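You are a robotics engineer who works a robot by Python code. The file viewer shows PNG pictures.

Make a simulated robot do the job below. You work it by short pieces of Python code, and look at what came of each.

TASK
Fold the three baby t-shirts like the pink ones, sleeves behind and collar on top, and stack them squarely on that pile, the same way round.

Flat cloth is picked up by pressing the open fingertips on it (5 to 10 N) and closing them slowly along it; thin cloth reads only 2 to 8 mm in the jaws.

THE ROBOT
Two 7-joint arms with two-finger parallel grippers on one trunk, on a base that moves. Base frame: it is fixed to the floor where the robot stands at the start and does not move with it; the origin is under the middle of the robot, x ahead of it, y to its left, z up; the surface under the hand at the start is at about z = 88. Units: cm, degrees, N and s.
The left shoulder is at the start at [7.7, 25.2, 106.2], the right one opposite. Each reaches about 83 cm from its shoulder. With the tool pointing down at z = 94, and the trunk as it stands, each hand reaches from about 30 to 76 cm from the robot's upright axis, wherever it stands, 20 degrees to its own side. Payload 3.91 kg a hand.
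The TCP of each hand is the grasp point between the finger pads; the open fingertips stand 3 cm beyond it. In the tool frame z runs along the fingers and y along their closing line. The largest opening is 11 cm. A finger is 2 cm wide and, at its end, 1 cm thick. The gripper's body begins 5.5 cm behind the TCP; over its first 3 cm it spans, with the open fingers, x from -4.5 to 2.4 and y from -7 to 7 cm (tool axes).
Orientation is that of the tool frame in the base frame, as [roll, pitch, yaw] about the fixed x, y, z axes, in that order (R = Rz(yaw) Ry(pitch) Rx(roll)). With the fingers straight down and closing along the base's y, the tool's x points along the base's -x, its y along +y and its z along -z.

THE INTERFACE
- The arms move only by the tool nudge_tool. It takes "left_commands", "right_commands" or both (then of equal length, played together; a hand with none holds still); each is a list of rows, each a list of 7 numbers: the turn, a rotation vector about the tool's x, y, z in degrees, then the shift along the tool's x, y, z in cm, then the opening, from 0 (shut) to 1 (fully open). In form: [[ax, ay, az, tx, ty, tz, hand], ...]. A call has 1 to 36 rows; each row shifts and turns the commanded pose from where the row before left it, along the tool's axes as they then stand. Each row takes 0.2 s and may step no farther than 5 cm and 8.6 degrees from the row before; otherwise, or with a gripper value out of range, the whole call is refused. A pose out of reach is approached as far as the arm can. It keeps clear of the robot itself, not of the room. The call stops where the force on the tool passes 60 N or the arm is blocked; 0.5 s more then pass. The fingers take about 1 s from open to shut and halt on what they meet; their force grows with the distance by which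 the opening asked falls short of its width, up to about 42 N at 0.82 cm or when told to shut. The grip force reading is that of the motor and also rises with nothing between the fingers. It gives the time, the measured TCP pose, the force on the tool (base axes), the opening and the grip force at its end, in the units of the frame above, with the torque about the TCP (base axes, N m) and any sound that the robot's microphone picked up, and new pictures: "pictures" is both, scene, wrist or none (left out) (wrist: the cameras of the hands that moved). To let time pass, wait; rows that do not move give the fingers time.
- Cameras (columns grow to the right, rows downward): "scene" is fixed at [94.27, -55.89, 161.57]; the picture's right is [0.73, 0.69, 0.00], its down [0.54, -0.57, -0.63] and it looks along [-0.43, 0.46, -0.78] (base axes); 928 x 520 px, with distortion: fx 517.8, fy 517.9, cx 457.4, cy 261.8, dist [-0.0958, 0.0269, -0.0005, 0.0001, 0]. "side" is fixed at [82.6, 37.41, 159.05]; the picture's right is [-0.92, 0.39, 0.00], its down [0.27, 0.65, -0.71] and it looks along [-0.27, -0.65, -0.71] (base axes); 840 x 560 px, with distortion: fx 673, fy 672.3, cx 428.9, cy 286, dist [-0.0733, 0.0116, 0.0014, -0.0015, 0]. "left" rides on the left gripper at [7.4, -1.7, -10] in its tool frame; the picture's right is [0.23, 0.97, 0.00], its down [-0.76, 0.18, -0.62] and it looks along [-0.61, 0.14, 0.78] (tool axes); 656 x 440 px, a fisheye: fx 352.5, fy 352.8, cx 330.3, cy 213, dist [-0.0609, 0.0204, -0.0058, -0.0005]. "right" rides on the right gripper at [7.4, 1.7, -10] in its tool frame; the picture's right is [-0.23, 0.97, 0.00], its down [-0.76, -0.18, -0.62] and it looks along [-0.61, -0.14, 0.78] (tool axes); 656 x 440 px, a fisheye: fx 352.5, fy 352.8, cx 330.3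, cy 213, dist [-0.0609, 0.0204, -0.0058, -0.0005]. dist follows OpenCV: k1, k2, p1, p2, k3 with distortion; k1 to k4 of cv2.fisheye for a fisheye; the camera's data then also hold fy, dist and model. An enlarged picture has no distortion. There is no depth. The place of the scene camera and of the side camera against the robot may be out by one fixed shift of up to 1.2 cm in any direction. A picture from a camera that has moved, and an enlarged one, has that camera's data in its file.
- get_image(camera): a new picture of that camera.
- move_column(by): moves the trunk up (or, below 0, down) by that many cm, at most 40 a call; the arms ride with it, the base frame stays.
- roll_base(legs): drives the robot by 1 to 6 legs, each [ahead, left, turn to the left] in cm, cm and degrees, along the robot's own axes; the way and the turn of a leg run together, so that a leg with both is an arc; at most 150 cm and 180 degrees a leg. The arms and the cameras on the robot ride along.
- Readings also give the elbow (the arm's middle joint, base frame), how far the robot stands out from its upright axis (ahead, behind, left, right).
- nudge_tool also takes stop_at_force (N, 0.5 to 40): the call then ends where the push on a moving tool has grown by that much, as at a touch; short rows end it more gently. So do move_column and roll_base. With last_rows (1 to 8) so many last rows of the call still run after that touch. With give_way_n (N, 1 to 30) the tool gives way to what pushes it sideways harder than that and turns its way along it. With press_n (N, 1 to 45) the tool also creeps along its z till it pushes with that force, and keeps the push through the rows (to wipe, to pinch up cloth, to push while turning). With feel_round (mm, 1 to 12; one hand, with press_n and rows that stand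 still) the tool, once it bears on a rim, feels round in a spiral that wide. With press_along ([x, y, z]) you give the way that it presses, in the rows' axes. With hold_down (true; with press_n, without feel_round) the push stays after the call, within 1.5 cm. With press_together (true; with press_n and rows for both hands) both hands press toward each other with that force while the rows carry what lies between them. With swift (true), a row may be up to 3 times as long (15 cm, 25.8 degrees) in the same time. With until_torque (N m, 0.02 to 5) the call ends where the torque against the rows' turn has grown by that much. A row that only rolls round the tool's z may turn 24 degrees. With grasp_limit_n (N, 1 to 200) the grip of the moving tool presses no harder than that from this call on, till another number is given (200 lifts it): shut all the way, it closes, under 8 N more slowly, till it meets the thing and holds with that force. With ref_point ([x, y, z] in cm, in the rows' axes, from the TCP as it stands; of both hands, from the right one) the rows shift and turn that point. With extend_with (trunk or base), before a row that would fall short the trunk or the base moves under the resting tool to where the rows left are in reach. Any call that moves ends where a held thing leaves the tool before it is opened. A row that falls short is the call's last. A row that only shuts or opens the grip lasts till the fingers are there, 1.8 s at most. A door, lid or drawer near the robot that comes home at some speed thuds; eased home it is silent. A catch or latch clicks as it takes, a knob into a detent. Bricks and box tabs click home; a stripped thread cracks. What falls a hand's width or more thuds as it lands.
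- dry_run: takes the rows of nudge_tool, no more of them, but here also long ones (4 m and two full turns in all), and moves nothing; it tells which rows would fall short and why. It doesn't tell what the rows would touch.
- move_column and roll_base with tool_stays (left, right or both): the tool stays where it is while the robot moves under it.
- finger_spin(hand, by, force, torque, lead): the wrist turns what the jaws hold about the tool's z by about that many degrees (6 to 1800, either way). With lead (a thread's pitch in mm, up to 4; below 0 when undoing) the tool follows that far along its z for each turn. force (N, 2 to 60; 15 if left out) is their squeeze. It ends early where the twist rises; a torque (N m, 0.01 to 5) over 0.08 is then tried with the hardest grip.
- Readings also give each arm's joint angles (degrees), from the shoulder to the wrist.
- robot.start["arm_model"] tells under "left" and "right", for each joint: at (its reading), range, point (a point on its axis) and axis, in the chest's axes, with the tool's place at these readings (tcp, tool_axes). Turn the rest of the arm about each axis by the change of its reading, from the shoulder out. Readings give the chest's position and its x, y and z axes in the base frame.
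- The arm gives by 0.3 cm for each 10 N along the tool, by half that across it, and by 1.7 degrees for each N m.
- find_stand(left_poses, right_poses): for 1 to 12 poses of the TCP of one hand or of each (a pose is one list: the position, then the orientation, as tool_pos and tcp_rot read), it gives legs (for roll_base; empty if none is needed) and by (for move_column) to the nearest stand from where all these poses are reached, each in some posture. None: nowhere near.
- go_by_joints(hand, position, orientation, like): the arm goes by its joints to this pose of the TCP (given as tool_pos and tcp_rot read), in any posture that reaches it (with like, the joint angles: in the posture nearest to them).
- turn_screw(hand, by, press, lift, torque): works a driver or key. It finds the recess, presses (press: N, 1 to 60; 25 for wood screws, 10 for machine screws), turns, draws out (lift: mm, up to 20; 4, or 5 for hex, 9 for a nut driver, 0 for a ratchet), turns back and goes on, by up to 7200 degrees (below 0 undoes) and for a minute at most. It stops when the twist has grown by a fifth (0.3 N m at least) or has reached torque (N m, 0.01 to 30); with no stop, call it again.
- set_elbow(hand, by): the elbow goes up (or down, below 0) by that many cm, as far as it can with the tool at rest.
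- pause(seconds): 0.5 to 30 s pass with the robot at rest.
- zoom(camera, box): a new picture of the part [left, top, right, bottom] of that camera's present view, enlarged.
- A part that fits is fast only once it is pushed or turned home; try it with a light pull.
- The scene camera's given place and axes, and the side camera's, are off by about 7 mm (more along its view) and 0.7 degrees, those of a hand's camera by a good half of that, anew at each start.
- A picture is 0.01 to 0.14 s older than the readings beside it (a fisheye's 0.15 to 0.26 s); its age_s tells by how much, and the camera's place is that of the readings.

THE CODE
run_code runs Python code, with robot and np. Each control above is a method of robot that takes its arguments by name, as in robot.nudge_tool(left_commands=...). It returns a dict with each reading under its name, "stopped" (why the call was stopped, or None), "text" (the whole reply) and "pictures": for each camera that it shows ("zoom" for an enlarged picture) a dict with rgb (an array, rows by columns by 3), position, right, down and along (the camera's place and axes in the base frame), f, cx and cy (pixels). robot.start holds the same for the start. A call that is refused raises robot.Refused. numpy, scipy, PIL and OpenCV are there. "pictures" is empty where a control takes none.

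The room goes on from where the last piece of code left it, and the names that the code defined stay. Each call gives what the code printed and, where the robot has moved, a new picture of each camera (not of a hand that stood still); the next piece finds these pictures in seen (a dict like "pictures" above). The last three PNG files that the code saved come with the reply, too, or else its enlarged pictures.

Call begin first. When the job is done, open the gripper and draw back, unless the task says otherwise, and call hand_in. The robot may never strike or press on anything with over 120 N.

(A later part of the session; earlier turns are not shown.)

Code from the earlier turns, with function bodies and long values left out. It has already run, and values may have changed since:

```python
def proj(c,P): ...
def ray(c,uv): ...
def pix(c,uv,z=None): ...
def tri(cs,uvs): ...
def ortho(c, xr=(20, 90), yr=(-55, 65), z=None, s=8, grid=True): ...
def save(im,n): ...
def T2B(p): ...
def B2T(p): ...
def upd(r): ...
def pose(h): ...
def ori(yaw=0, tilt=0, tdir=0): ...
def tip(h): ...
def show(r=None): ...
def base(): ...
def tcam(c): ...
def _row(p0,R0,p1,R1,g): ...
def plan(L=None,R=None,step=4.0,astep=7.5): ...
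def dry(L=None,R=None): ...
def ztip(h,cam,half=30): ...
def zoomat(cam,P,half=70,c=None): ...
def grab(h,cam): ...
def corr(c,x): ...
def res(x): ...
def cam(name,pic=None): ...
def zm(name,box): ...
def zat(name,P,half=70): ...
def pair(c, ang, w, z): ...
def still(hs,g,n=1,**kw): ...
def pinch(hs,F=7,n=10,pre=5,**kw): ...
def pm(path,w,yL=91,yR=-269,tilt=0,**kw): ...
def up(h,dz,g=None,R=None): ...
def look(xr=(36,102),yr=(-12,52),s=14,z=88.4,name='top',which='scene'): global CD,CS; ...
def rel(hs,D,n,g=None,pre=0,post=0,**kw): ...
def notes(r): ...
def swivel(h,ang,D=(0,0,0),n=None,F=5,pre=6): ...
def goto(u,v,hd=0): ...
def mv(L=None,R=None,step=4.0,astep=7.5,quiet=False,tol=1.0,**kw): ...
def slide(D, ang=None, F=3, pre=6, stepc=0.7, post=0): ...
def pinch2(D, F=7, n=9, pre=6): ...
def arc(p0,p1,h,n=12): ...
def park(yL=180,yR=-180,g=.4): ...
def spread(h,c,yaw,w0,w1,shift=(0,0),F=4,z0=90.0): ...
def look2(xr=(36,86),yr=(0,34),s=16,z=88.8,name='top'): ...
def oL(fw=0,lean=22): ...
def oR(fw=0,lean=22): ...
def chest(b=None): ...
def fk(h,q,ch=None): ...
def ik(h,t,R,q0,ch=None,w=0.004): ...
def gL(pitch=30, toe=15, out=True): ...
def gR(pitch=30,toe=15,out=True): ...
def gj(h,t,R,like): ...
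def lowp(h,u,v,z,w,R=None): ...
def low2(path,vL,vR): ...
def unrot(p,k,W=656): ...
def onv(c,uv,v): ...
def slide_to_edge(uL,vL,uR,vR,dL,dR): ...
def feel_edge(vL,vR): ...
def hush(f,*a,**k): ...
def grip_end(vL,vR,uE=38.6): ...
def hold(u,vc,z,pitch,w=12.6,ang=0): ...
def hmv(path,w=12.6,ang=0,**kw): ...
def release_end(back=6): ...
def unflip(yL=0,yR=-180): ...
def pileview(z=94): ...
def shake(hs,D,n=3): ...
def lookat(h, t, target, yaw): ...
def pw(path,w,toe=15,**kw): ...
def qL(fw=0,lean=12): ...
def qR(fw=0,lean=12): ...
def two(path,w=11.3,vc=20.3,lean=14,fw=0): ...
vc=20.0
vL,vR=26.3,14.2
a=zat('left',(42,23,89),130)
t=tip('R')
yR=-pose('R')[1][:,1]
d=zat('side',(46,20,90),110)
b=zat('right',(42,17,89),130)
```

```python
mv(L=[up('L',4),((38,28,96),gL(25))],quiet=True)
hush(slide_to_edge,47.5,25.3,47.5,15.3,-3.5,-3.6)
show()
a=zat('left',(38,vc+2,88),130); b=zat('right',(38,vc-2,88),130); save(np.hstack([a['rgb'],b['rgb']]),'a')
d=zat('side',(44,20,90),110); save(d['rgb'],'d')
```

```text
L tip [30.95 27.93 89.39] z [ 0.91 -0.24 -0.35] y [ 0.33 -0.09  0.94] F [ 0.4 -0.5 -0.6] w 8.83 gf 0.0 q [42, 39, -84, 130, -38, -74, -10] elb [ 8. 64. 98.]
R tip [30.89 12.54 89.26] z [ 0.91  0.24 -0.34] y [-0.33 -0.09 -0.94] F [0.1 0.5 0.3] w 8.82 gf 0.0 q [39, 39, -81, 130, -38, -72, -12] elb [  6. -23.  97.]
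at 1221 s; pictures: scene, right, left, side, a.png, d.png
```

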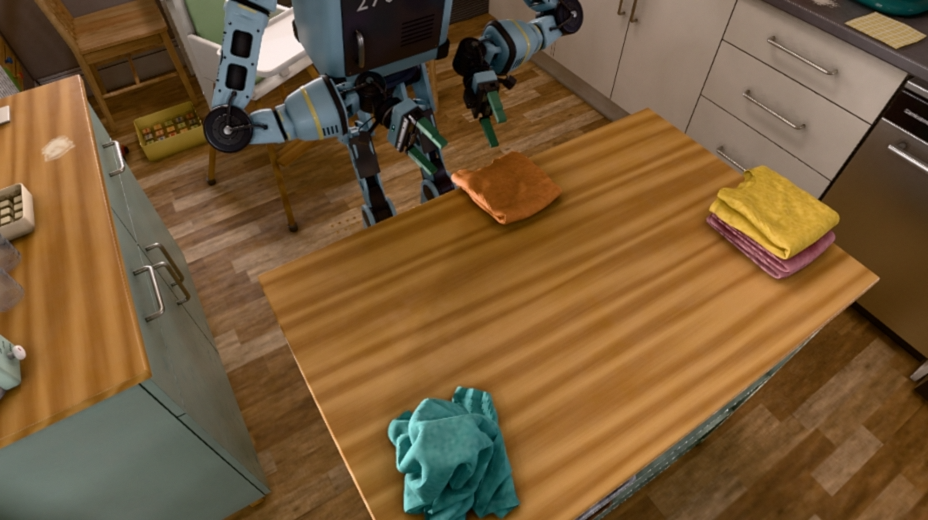

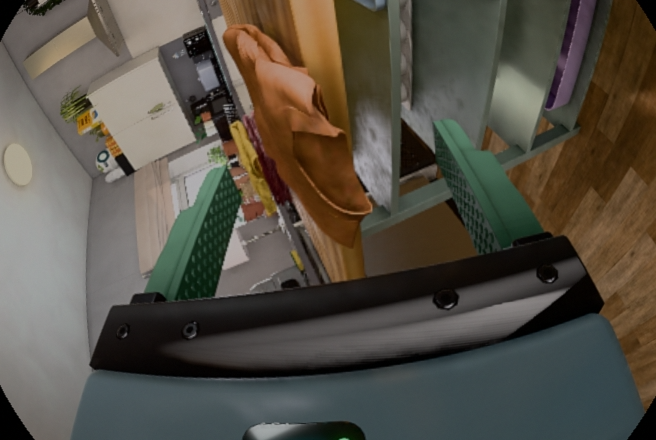

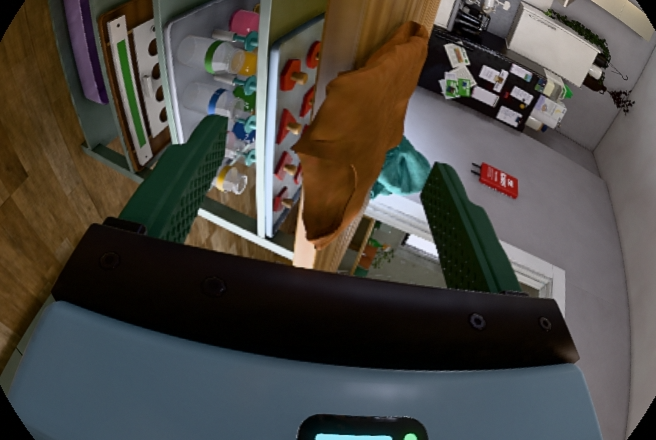

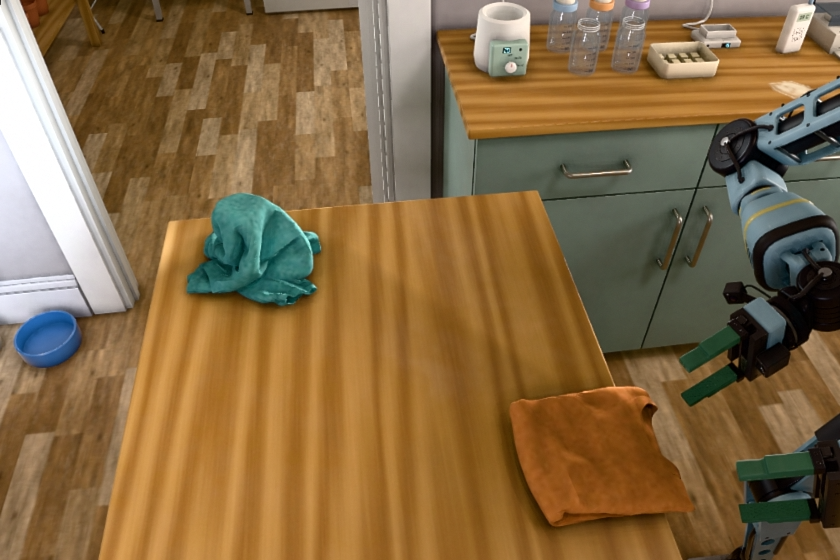

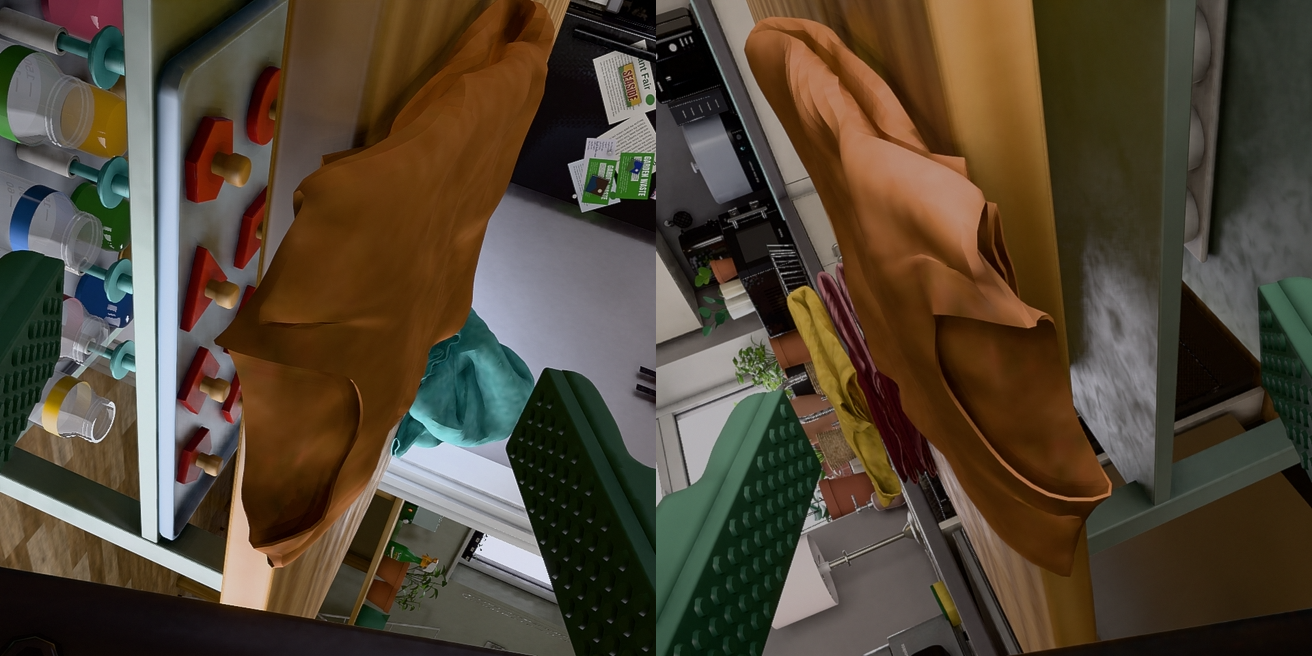

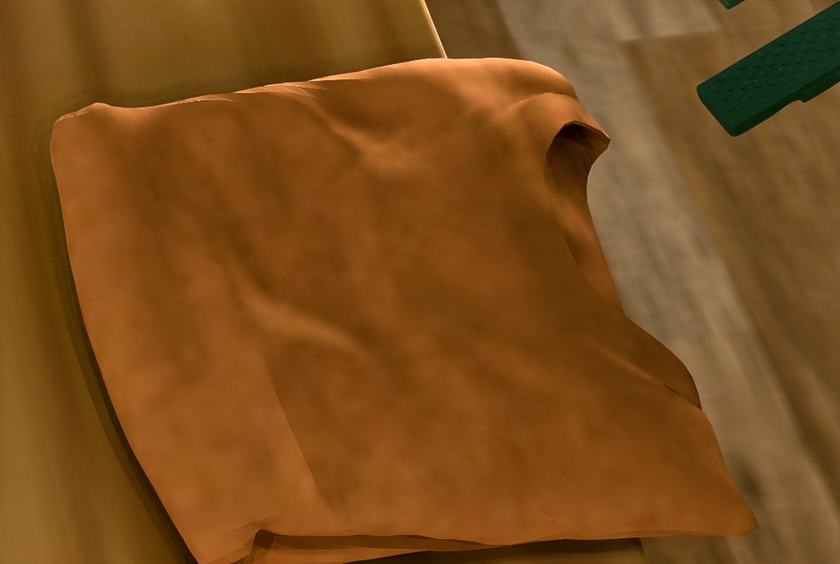

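```python
print('tipL',tri([a,b],[(216,340),(455,490)]))
print('tipR',tri([a,b],[(252,548),(384,326)]))
print('shL',tri([a,b],[(296,193),(412,575)]))
print('shR',tri([a,b],[(271,567),(328,203)]))
print('hemL',pix(a,(323,158),88.0),'hemR',pix(b,(309,157),88.0),pix(b,(338,205),88.0))
```

```text
tipL (array([35.33370428, 23.39039955, 85.56183617]), [0.030471067910609596, 0.030471067910622037])
tipR (array([34.79274516, 14.84388451, 87.54452024]), [0.12660597793086645, 0.1266059779308863])
shL (array([35.7812929 , 28.31981966, 87.29632636]), [0.09864934140596252, 0.09864934140597365])
shR (array([36.10750006, 11.96359732, 88.01845092]), [0.1175984712085742, 0.11759847120855675])
hemL [[34.79548391 29.91152305 88.        ]] hemR [[36.60345323 11.06283221 88.        ]] [[34.94885447 11.38376458 88.        ]]
at 1221 s; pictures: none, as the robot has not moved
```

```python
vL,vR=26.3,13.9
mv([lowp('L',32.5,vL,84.6,8.5),lowp('L',38.6,vL,84.3,8.5)],[lowp('R',32.5,vR,85.6,8.5),lowp('R',38.6,vR,85.4,8.5)],step=1.2,quiet=True)
mv([lowp('L',38.6,vL,85.2,8.5),lowp('L',38.4,vL,86.5,8),lowp('L',38.6,vL,87.4,7.5),lowp('L',38.4,vL,88.4,7),lowp('L',38.5,vL,89.1,6)],
   [lowp('R',38.6,vR,85.8,8.5),lowp('R',38.6,vR,86.6,8),lowp('R',38.6,vR,87.4,7.5),lowp('R',38.4,vR,88.4,7),lowp('R',38.5,vR,89.1,6)],step=0.4)
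a=zat('left',(37.5,25,89.5),120); b=zat('right',(37.5,15,89.5),120); save(np.hstack([a['rgb'],b['rgb']]),'a')
d=zat('side',(42,20,90),110); save(d['rgb'],'d')
```

```text
L tip [39.53 26.05 91.75] z [ 0.91 -0.24 -0.35] y [ 0.33 -0.1   0.94] F [ 0.4  0.4 -0.4] w 6.04 gf 0.0 q [51, 34, -78, 121, -24, -70, -13] elb [13. 61. 99.]
R tip [39.58 14.09 91.88] z [ 0.91  0.24 -0.35] y [-0.33 -0.09 -0.94] F [ 0.2 -0.3 -0.3] w 5.99 gf 0.1 q [49, 34, -76, 121, -24, -68, -15] elb [ 12. -21.  99.]
at 1226 s; pictures: scene, right, left, side, a.png, d.png
```

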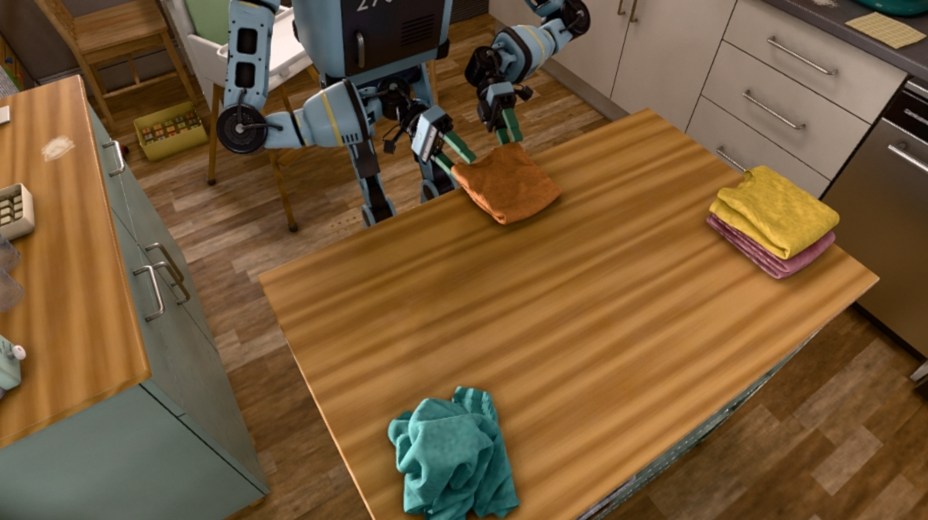

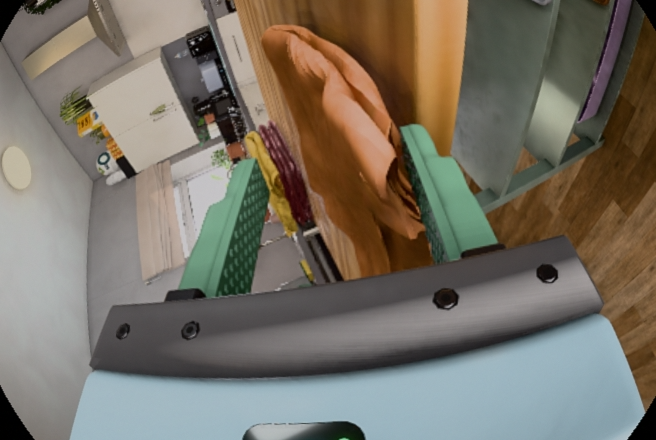

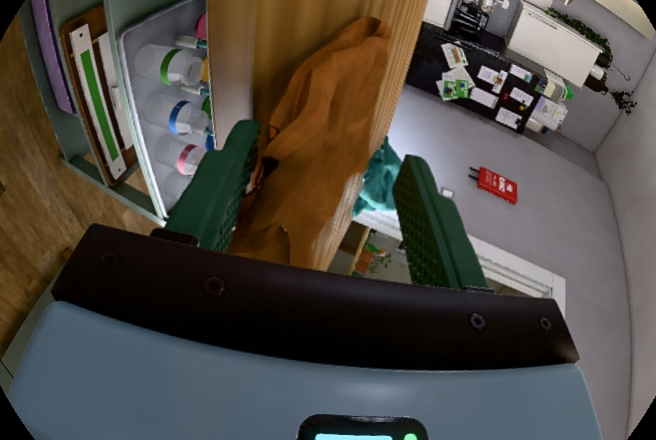

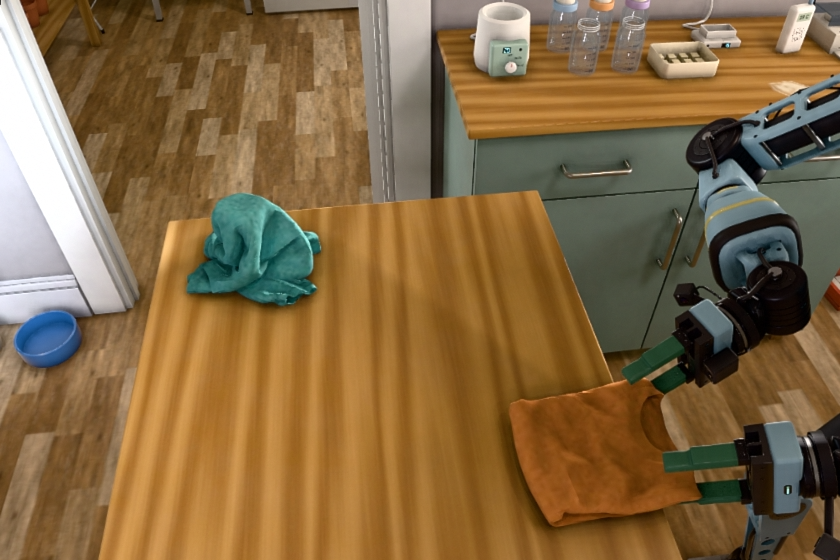

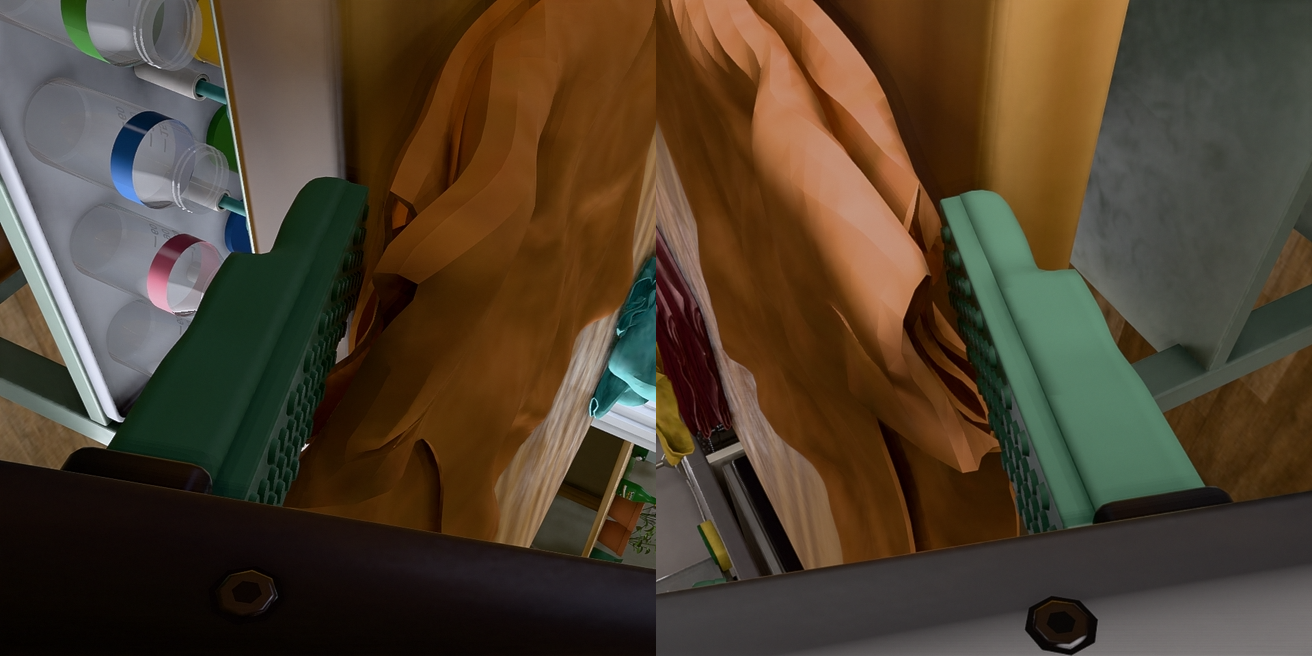

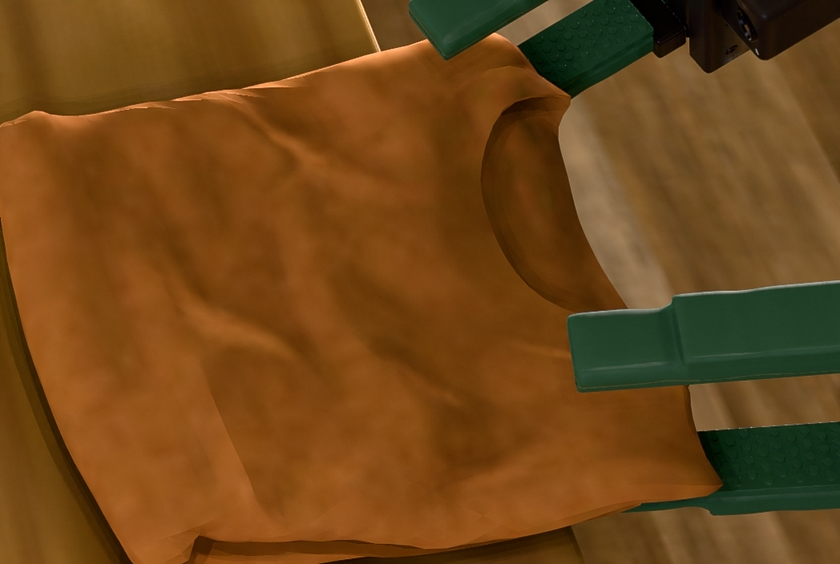

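```python
mv(*low2([(38.5,89.5,6),(39.5,89.5,5),(39.5,89.5,2.5),(39.5,89.5,0)],vL,vR),step=0.5,quiet=True); still('LR',0,n=4); show()
rel('LR',(1.5,0,4),6)
a=zat('left',(42,24,92),130); b=zat('right',(42,16,92),130); save(np.hstack([a['rgb'],b['rgb']]),'a')
```

```text
L tip [39.31 26.23 89.55] z [ 0.91 -0.24 -0.34] y [ 0.33 -0.09  0.94] F [-0.3 -0.1 -0.3] w 0.8 gf 6.1 q [50, 34, -80, 118, -28, -67, -10] elb [12. 62. 99.]
R tip [39.43 13.96 89.56] z [ 0.91  0.24 -0.35] y [-0.34 -0.08 -0.94] F [ 0.2 -0.6  1.2] w 0.59 gf 41.0 q [47, 34, -76, 118, -28, -65, -13] elb [ 11. -21.  98.]
L tip [41.03 26.28 93.49] z [ 0.91 -0.24 -0.34] y [ 0.33 -0.09  0.94] F [ 0.   0.2 -0.4] w 0.8 gf 5.2 q [54, 34, -77, 121, -21, -69, -14] elb [ 14.  62. 100.]
R tip [41.05 14.1  93.57] z [ 0.91  0.24 -0.35] y [-0.34 -0.08 -0.94] F [-0.3  0.4  0.1] w 0.59 gf 41.0 q [52, 34, -75, 121, -20, -68, -16] elb [ 13. -21. 100.]
at 1232 s; pictures: scene, right, left, side, a.png
```

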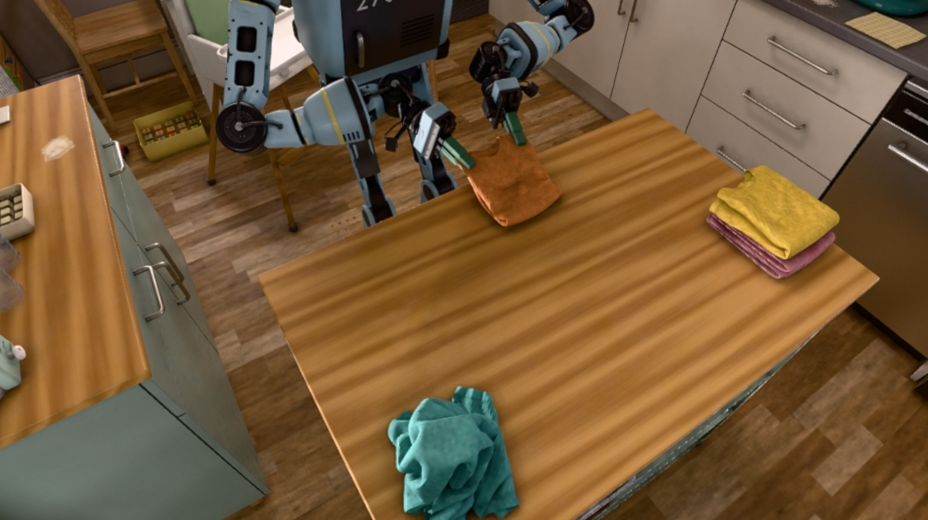

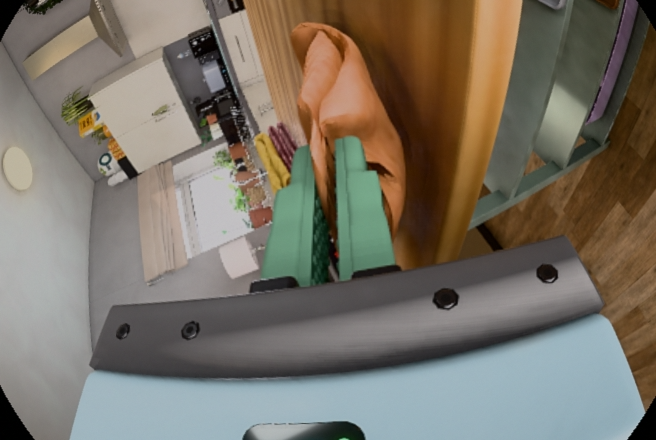

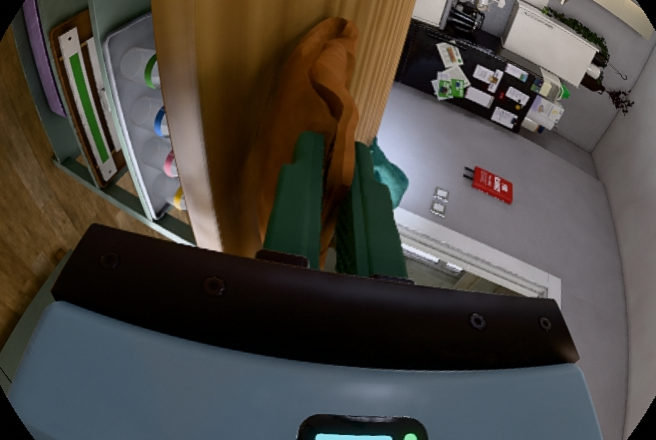

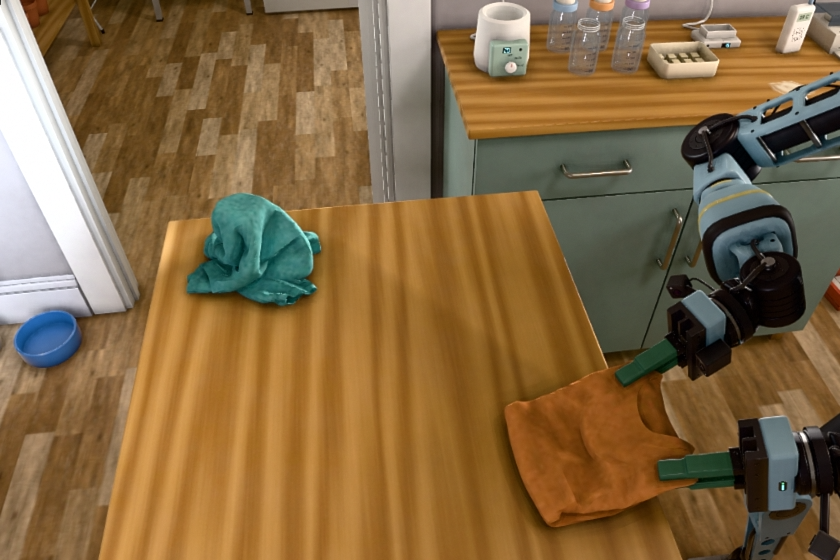

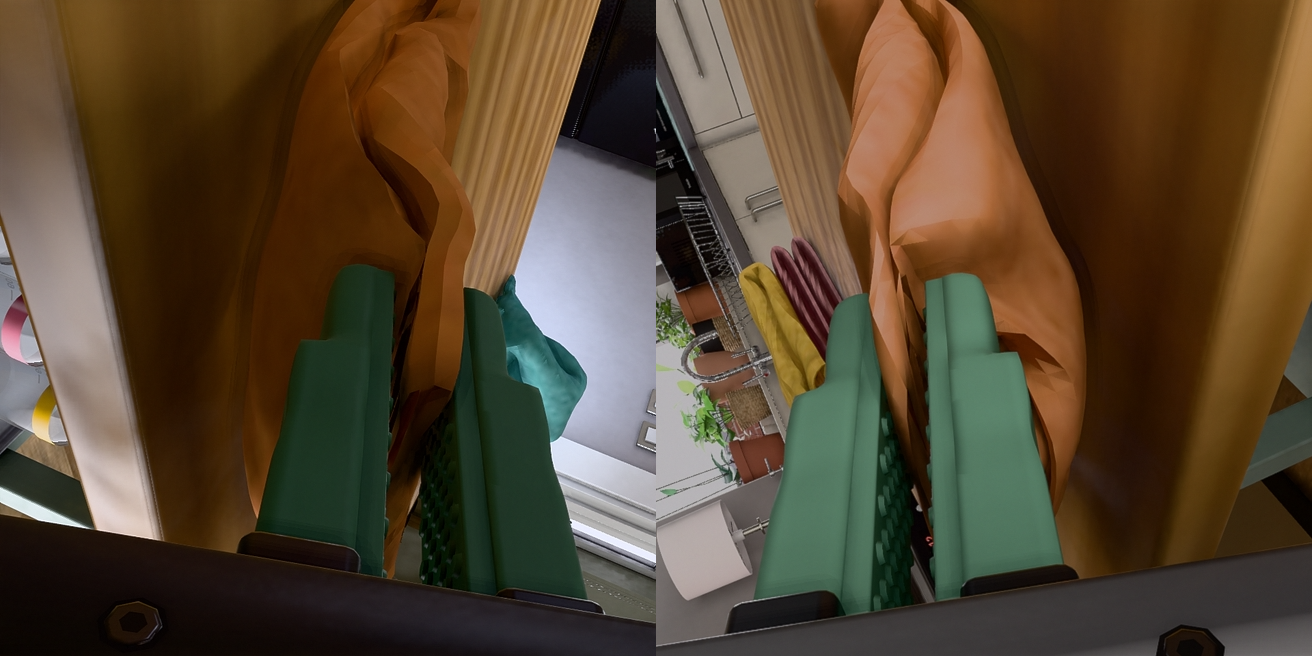

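```python
vc=20.1
hmv([(46,vc,102,28),(50,vc,108,35),(56,vc,111,25)],w=12.5,step=1.5)
robot.pause(seconds=1)
c=zat('scene',(59,20,103),90); save(c['rgb'],'c')
d=zat('side',(59,20,103),150); save(d['rgb'],'d')
a=zat('left',(59,20,104),150); b=zat('right',(59,20,104),150); save(np.hstack([a['rgb'],b['rgb']]),'a')
```

```text
L tip [ 55.94  26.45 111.01] z [ 0.87 -0.24 -0.42] y [ 0.41 -0.11  0.91] F [-1.3 -0.1  0.2] w 0.8 gf 5.6 q [80, 26, -62, 104, 19, -69, -35] elb [ 24.  58. 111.]
R tip [ 55.99  13.76 111.02] z [ 0.87  0.23 -0.43] y [-0.41 -0.11 -0.9 ] F [-0.6  1.1 -0.9] w 0.59 gf 41.0 q [79, 26, -61, 104, 20, -69, -37] elb [ 23. -17. 110.]
at 1238 s; pictures: scene, right, left, side, c.png, d.png, a.png
```

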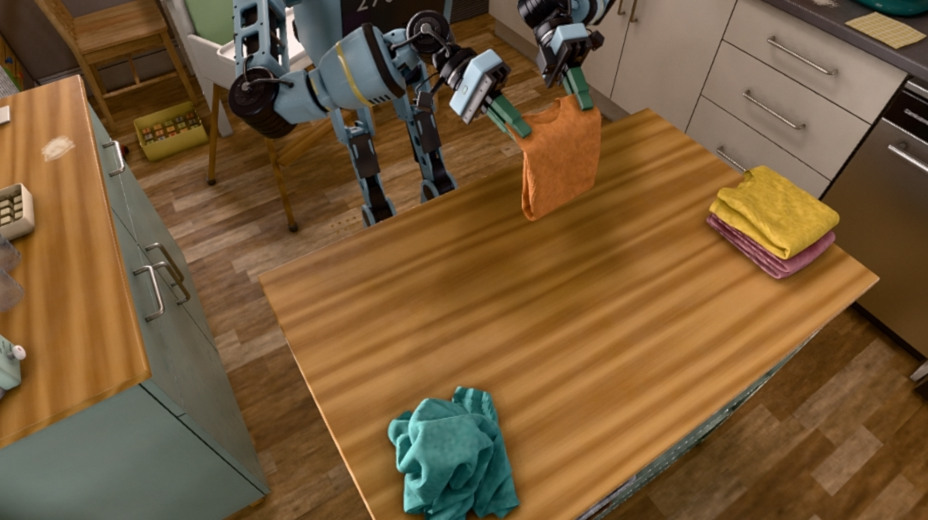

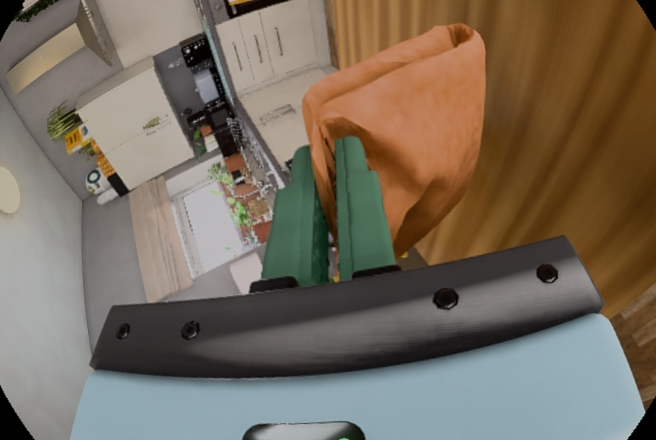

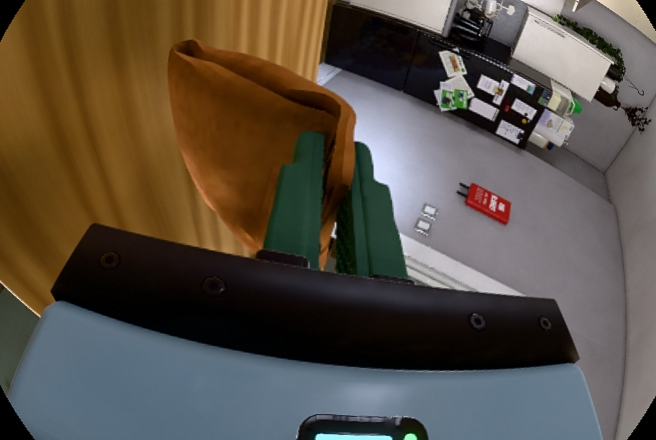

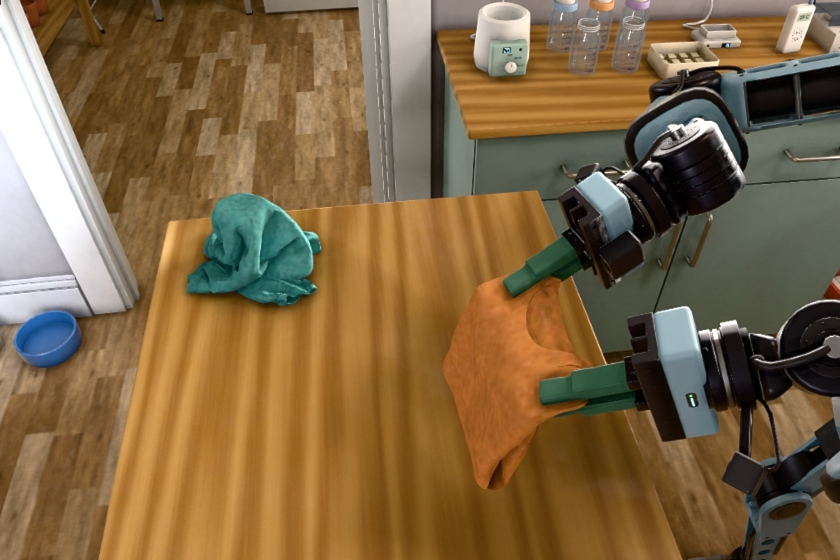

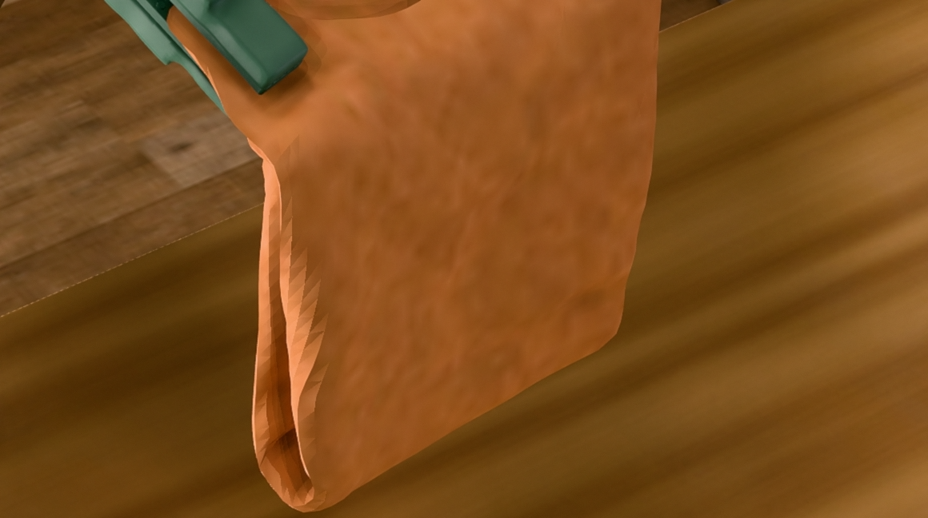

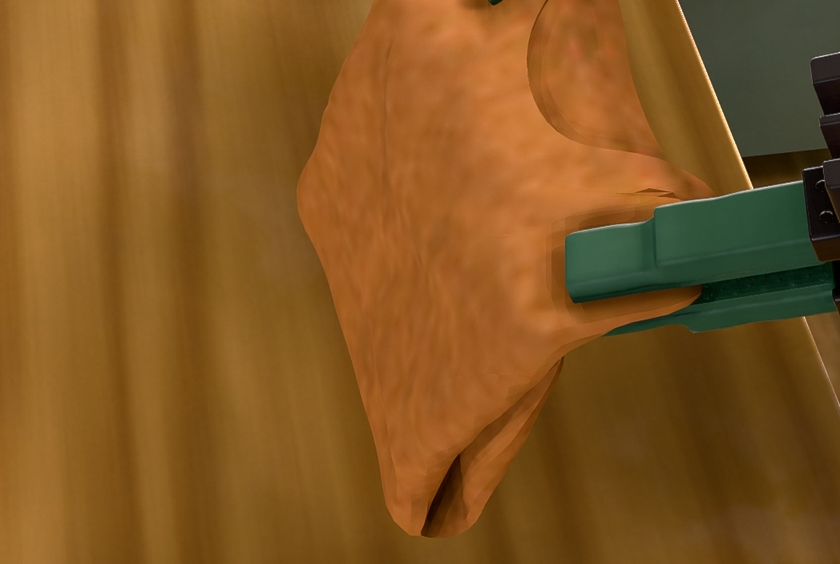

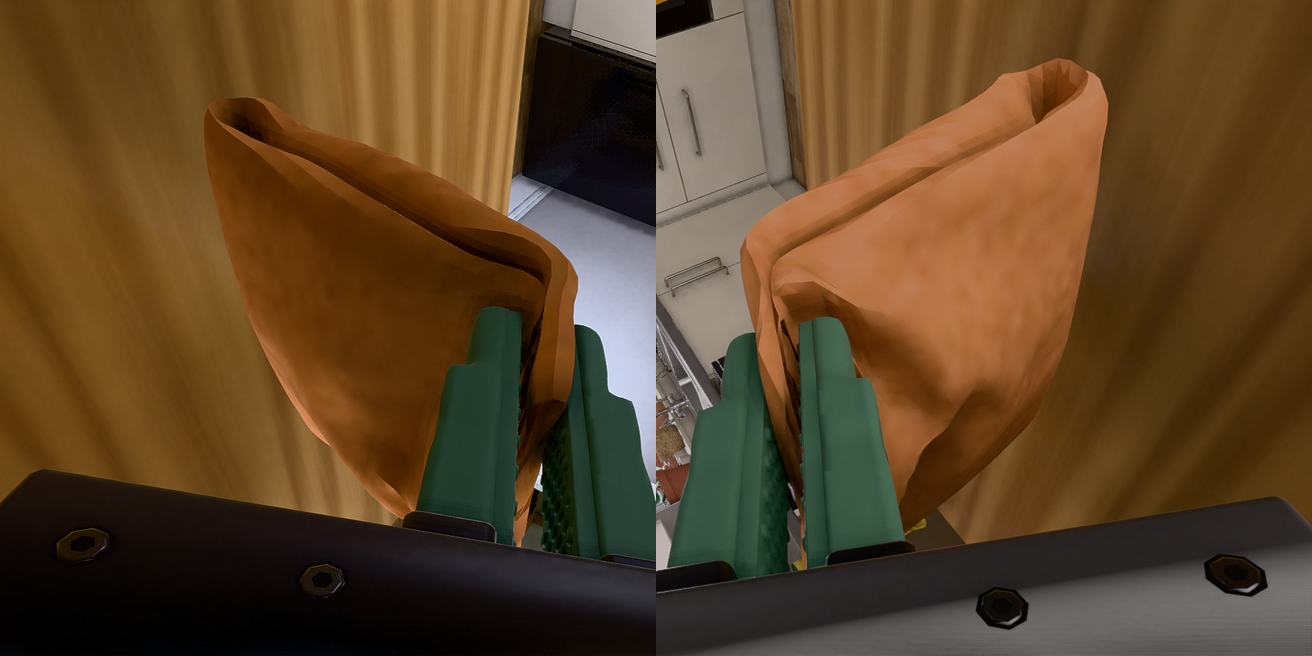

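```python
print('R end',tri([c,b],[(310,510),(404,61)]))
print('L end',tri([d,a],[(432,536),(232,98)]), tri([c,a],[(615,338),(240,98)]))
print('collar L',tri([d,c],[(710,190),(0,0)])[1])
goto(-2,56.0,0); goto(6,56,0); show()
s=zat('scene',(82,56,92),80); save(s['rgb'],'s')
a=zat('left',(82,58,93),90); b=zat('right',(82,52,93),90); save(np.hstack([a['rgb'],b['rgb']]),'a')
```

```text
R end (array([61.58474329, 12.26071014, 97.83393885]), [0.1984861953265639, 0.19848619532653483])
L end (array([59.76842231, 27.56673044, 98.38548809]), [0.07034633431276524, 0.07034633431276642]) (array([60.69652652, 27.03501629, 97.53814949]), [0.0871899246273961, 0.08718992462739876])
collar L [3.739098756289044, 3.739098756289049]
base(T) [-2.3 55.7] head -0.3 chest [ -1.   55.7 123.1] [0.9336, -0.2445, -0.2618] trunk [-48.0, 3.4] out [65.0, 28.0, 44.8, 44.9]
base(T) [ 6.  56.6] head -0.3 chest [  7.2  56.1 123.3] [0.9338, -0.2446, -0.2611] trunk [-48.0, 3.4] out [64.9, 28.0, 44.8, 44.8]
L tip [ 70.29  62.18 110.98] z [ 0.88 -0.24 -0.42] y [ 0.41 -0.11  0.91] F [0.8 0.  0.3] w 0.8 gf 6.0 q [80, 26, -62, 104, 19, -69, -35] elb [ 38.  94. 111.]
R tip [ 70.19  49.6  111.03] z [ 0.87  0.23 -0.43] y [-0.41 -0.11 -0.9 ] F [ 0.3  0.2 -0.2] w 0.59 gf 40.7 q [79, 26, -61, 104, 20, -69, -37] elb [ 38.  18. 110.]
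at 1246 s; pictures: scene, right, left, side, s.png, a.png
```

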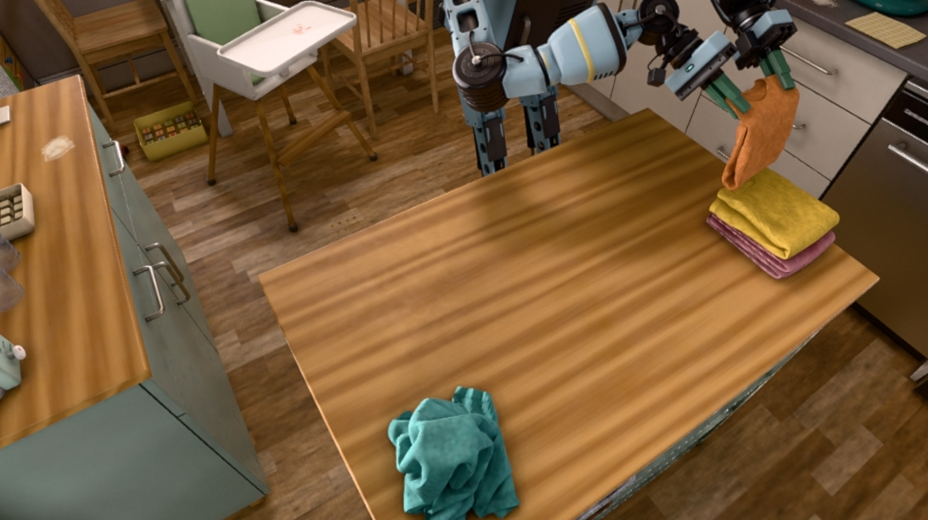

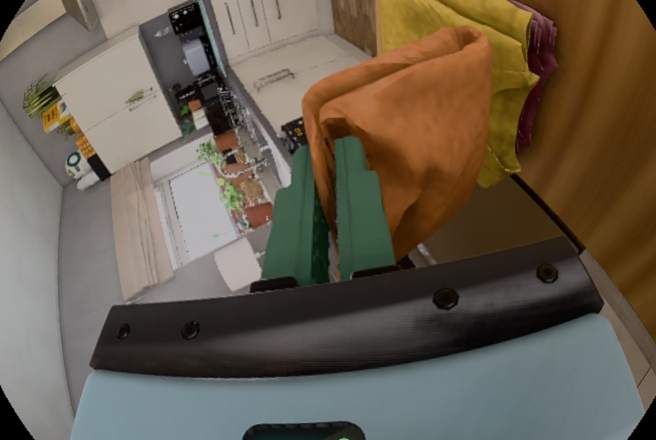

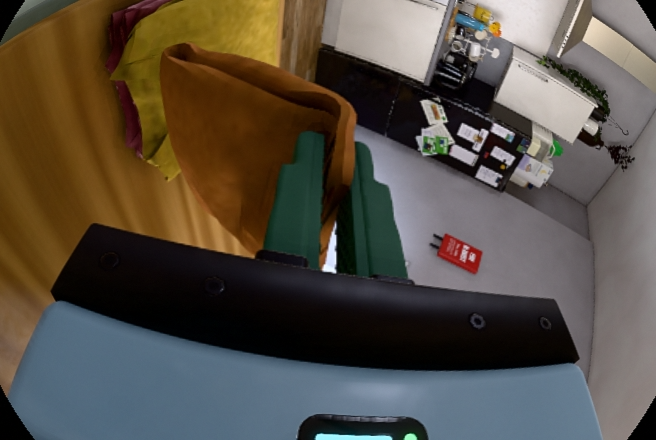

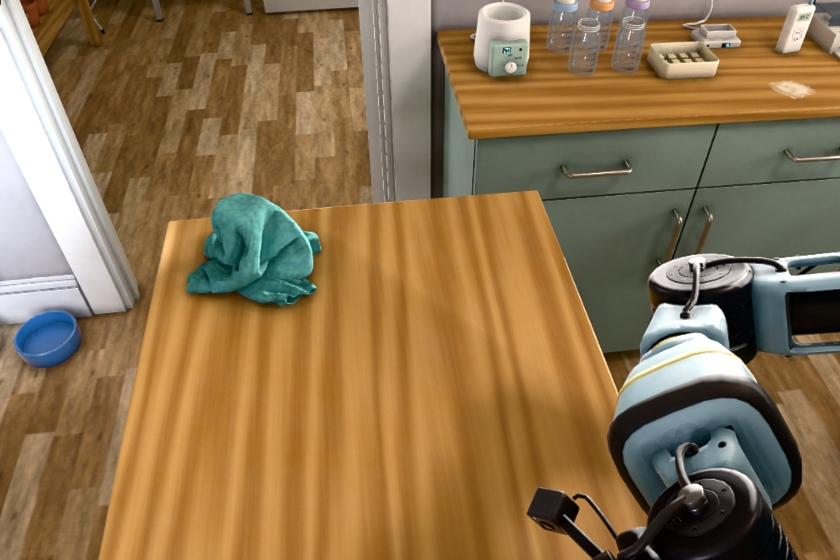

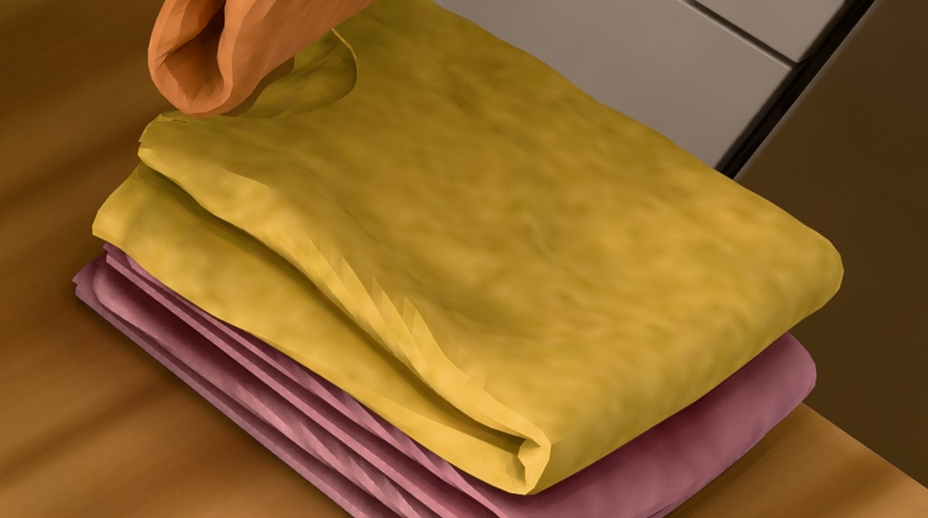

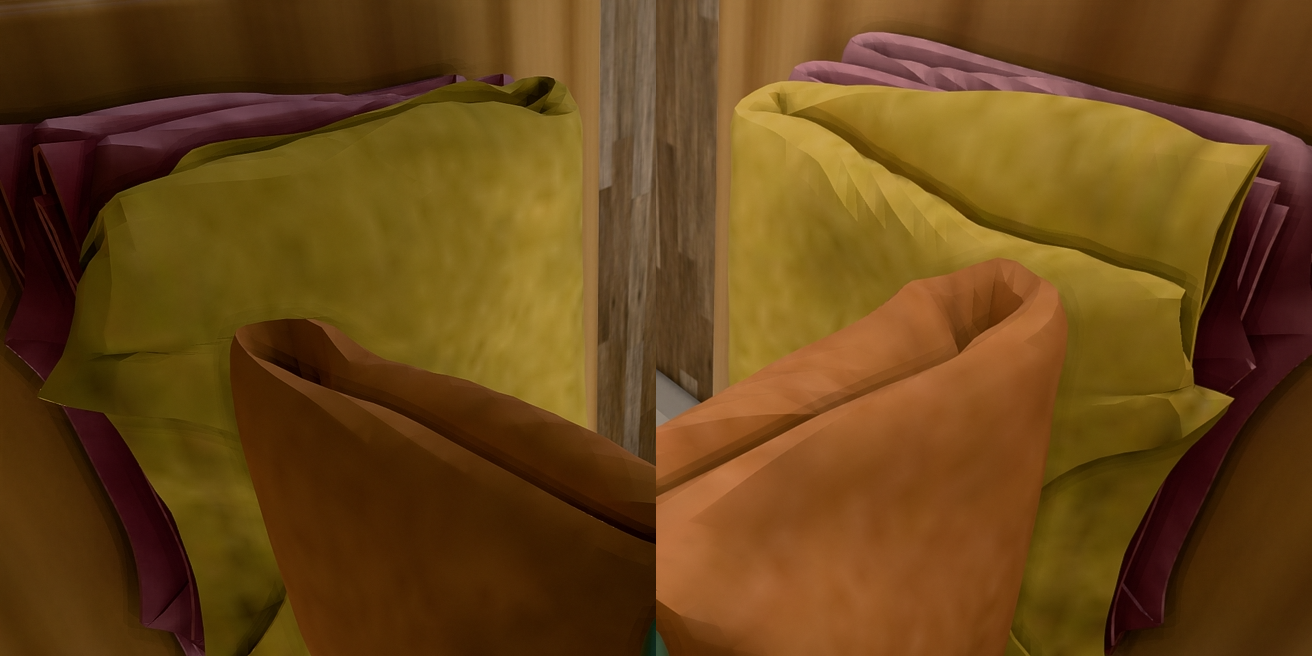

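```python
print('Y fold R',tri([s,b],[(548,445),(80,110)])); print('Y fold L',tri([s,a],[(843,270),(577,110)]))
print('Y sh R',tri([s,b],[(140,155),(528,293)])); print('Y collar tips',tri([a,b],[(40,397),(455,650)]))
print('Y hem R',tri([s,b],[(95,233),(613,146)]))
goto(16,56.2,0)
hmv([(87.5,56.0,111,22)],w=12.5,step=1.5)
robot.pause(seconds=1)
s=zat('scene',(88,56,98),80); save(s['rgb'],'s')
a=zat('left',(90,60,97),110); b=zat('right',(90,52,97),110); save(np.hstack([a['rgb'],b['rgb']]),'a')
```

```text
Y fold R (array([89.56249117, 47.93260154, 95.14556596]), [0.05518774013203542, 0.05518774013204427])
Y fold L (array([90.18269351, 63.75643297, 94.70362271]), [0.1051197694290163, 0.10511976942903702])
Y sh R (array([73.18000497, 48.87533992, 94.1552575 ]), [0.03268035484405612, 0.03268035484407679])
Y collar tips (array([72.11758344, 60.18823995, 91.45561067]), [0.3970997006486929, 0.39709970064867983])
Y hem R (array([73.95001726, 46.78791539, 92.02164824]), [0.02446793123483046, 0.024467931234830025])
base(T) [16.4 55.9] head -0.3 chest [ 17.3  55.8 123.2] [0.9338, -0.2445, -0.2612] trunk [-48.0, 3.4] out [64.9, 28.0, 44.8, 44.8]
L tip [ 87.62  62.29 110.83] z [ 0.89 -0.24 -0.38] y [ 0.37 -0.1   0.93] F [-0.  -0.3 -0.4] w 0.8 gf 5.6 q [82, 22, -62, 87, 19, -56, -40] elb [ 50.  91. 111.]
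R tip [ 87.45  49.82 110.82] z [ 0.89  0.24 -0.38] y [-0.36 -0.1  -0.93] F [ 0.8 -0.2 -0.2] w 0.59 gf 41.0 q [82, 21, -61, 87, 19, -57, -41] elb [ 49.  21. 111.]
at 1251 s; pictures: scene, right, left, side, s.png, a.png
```

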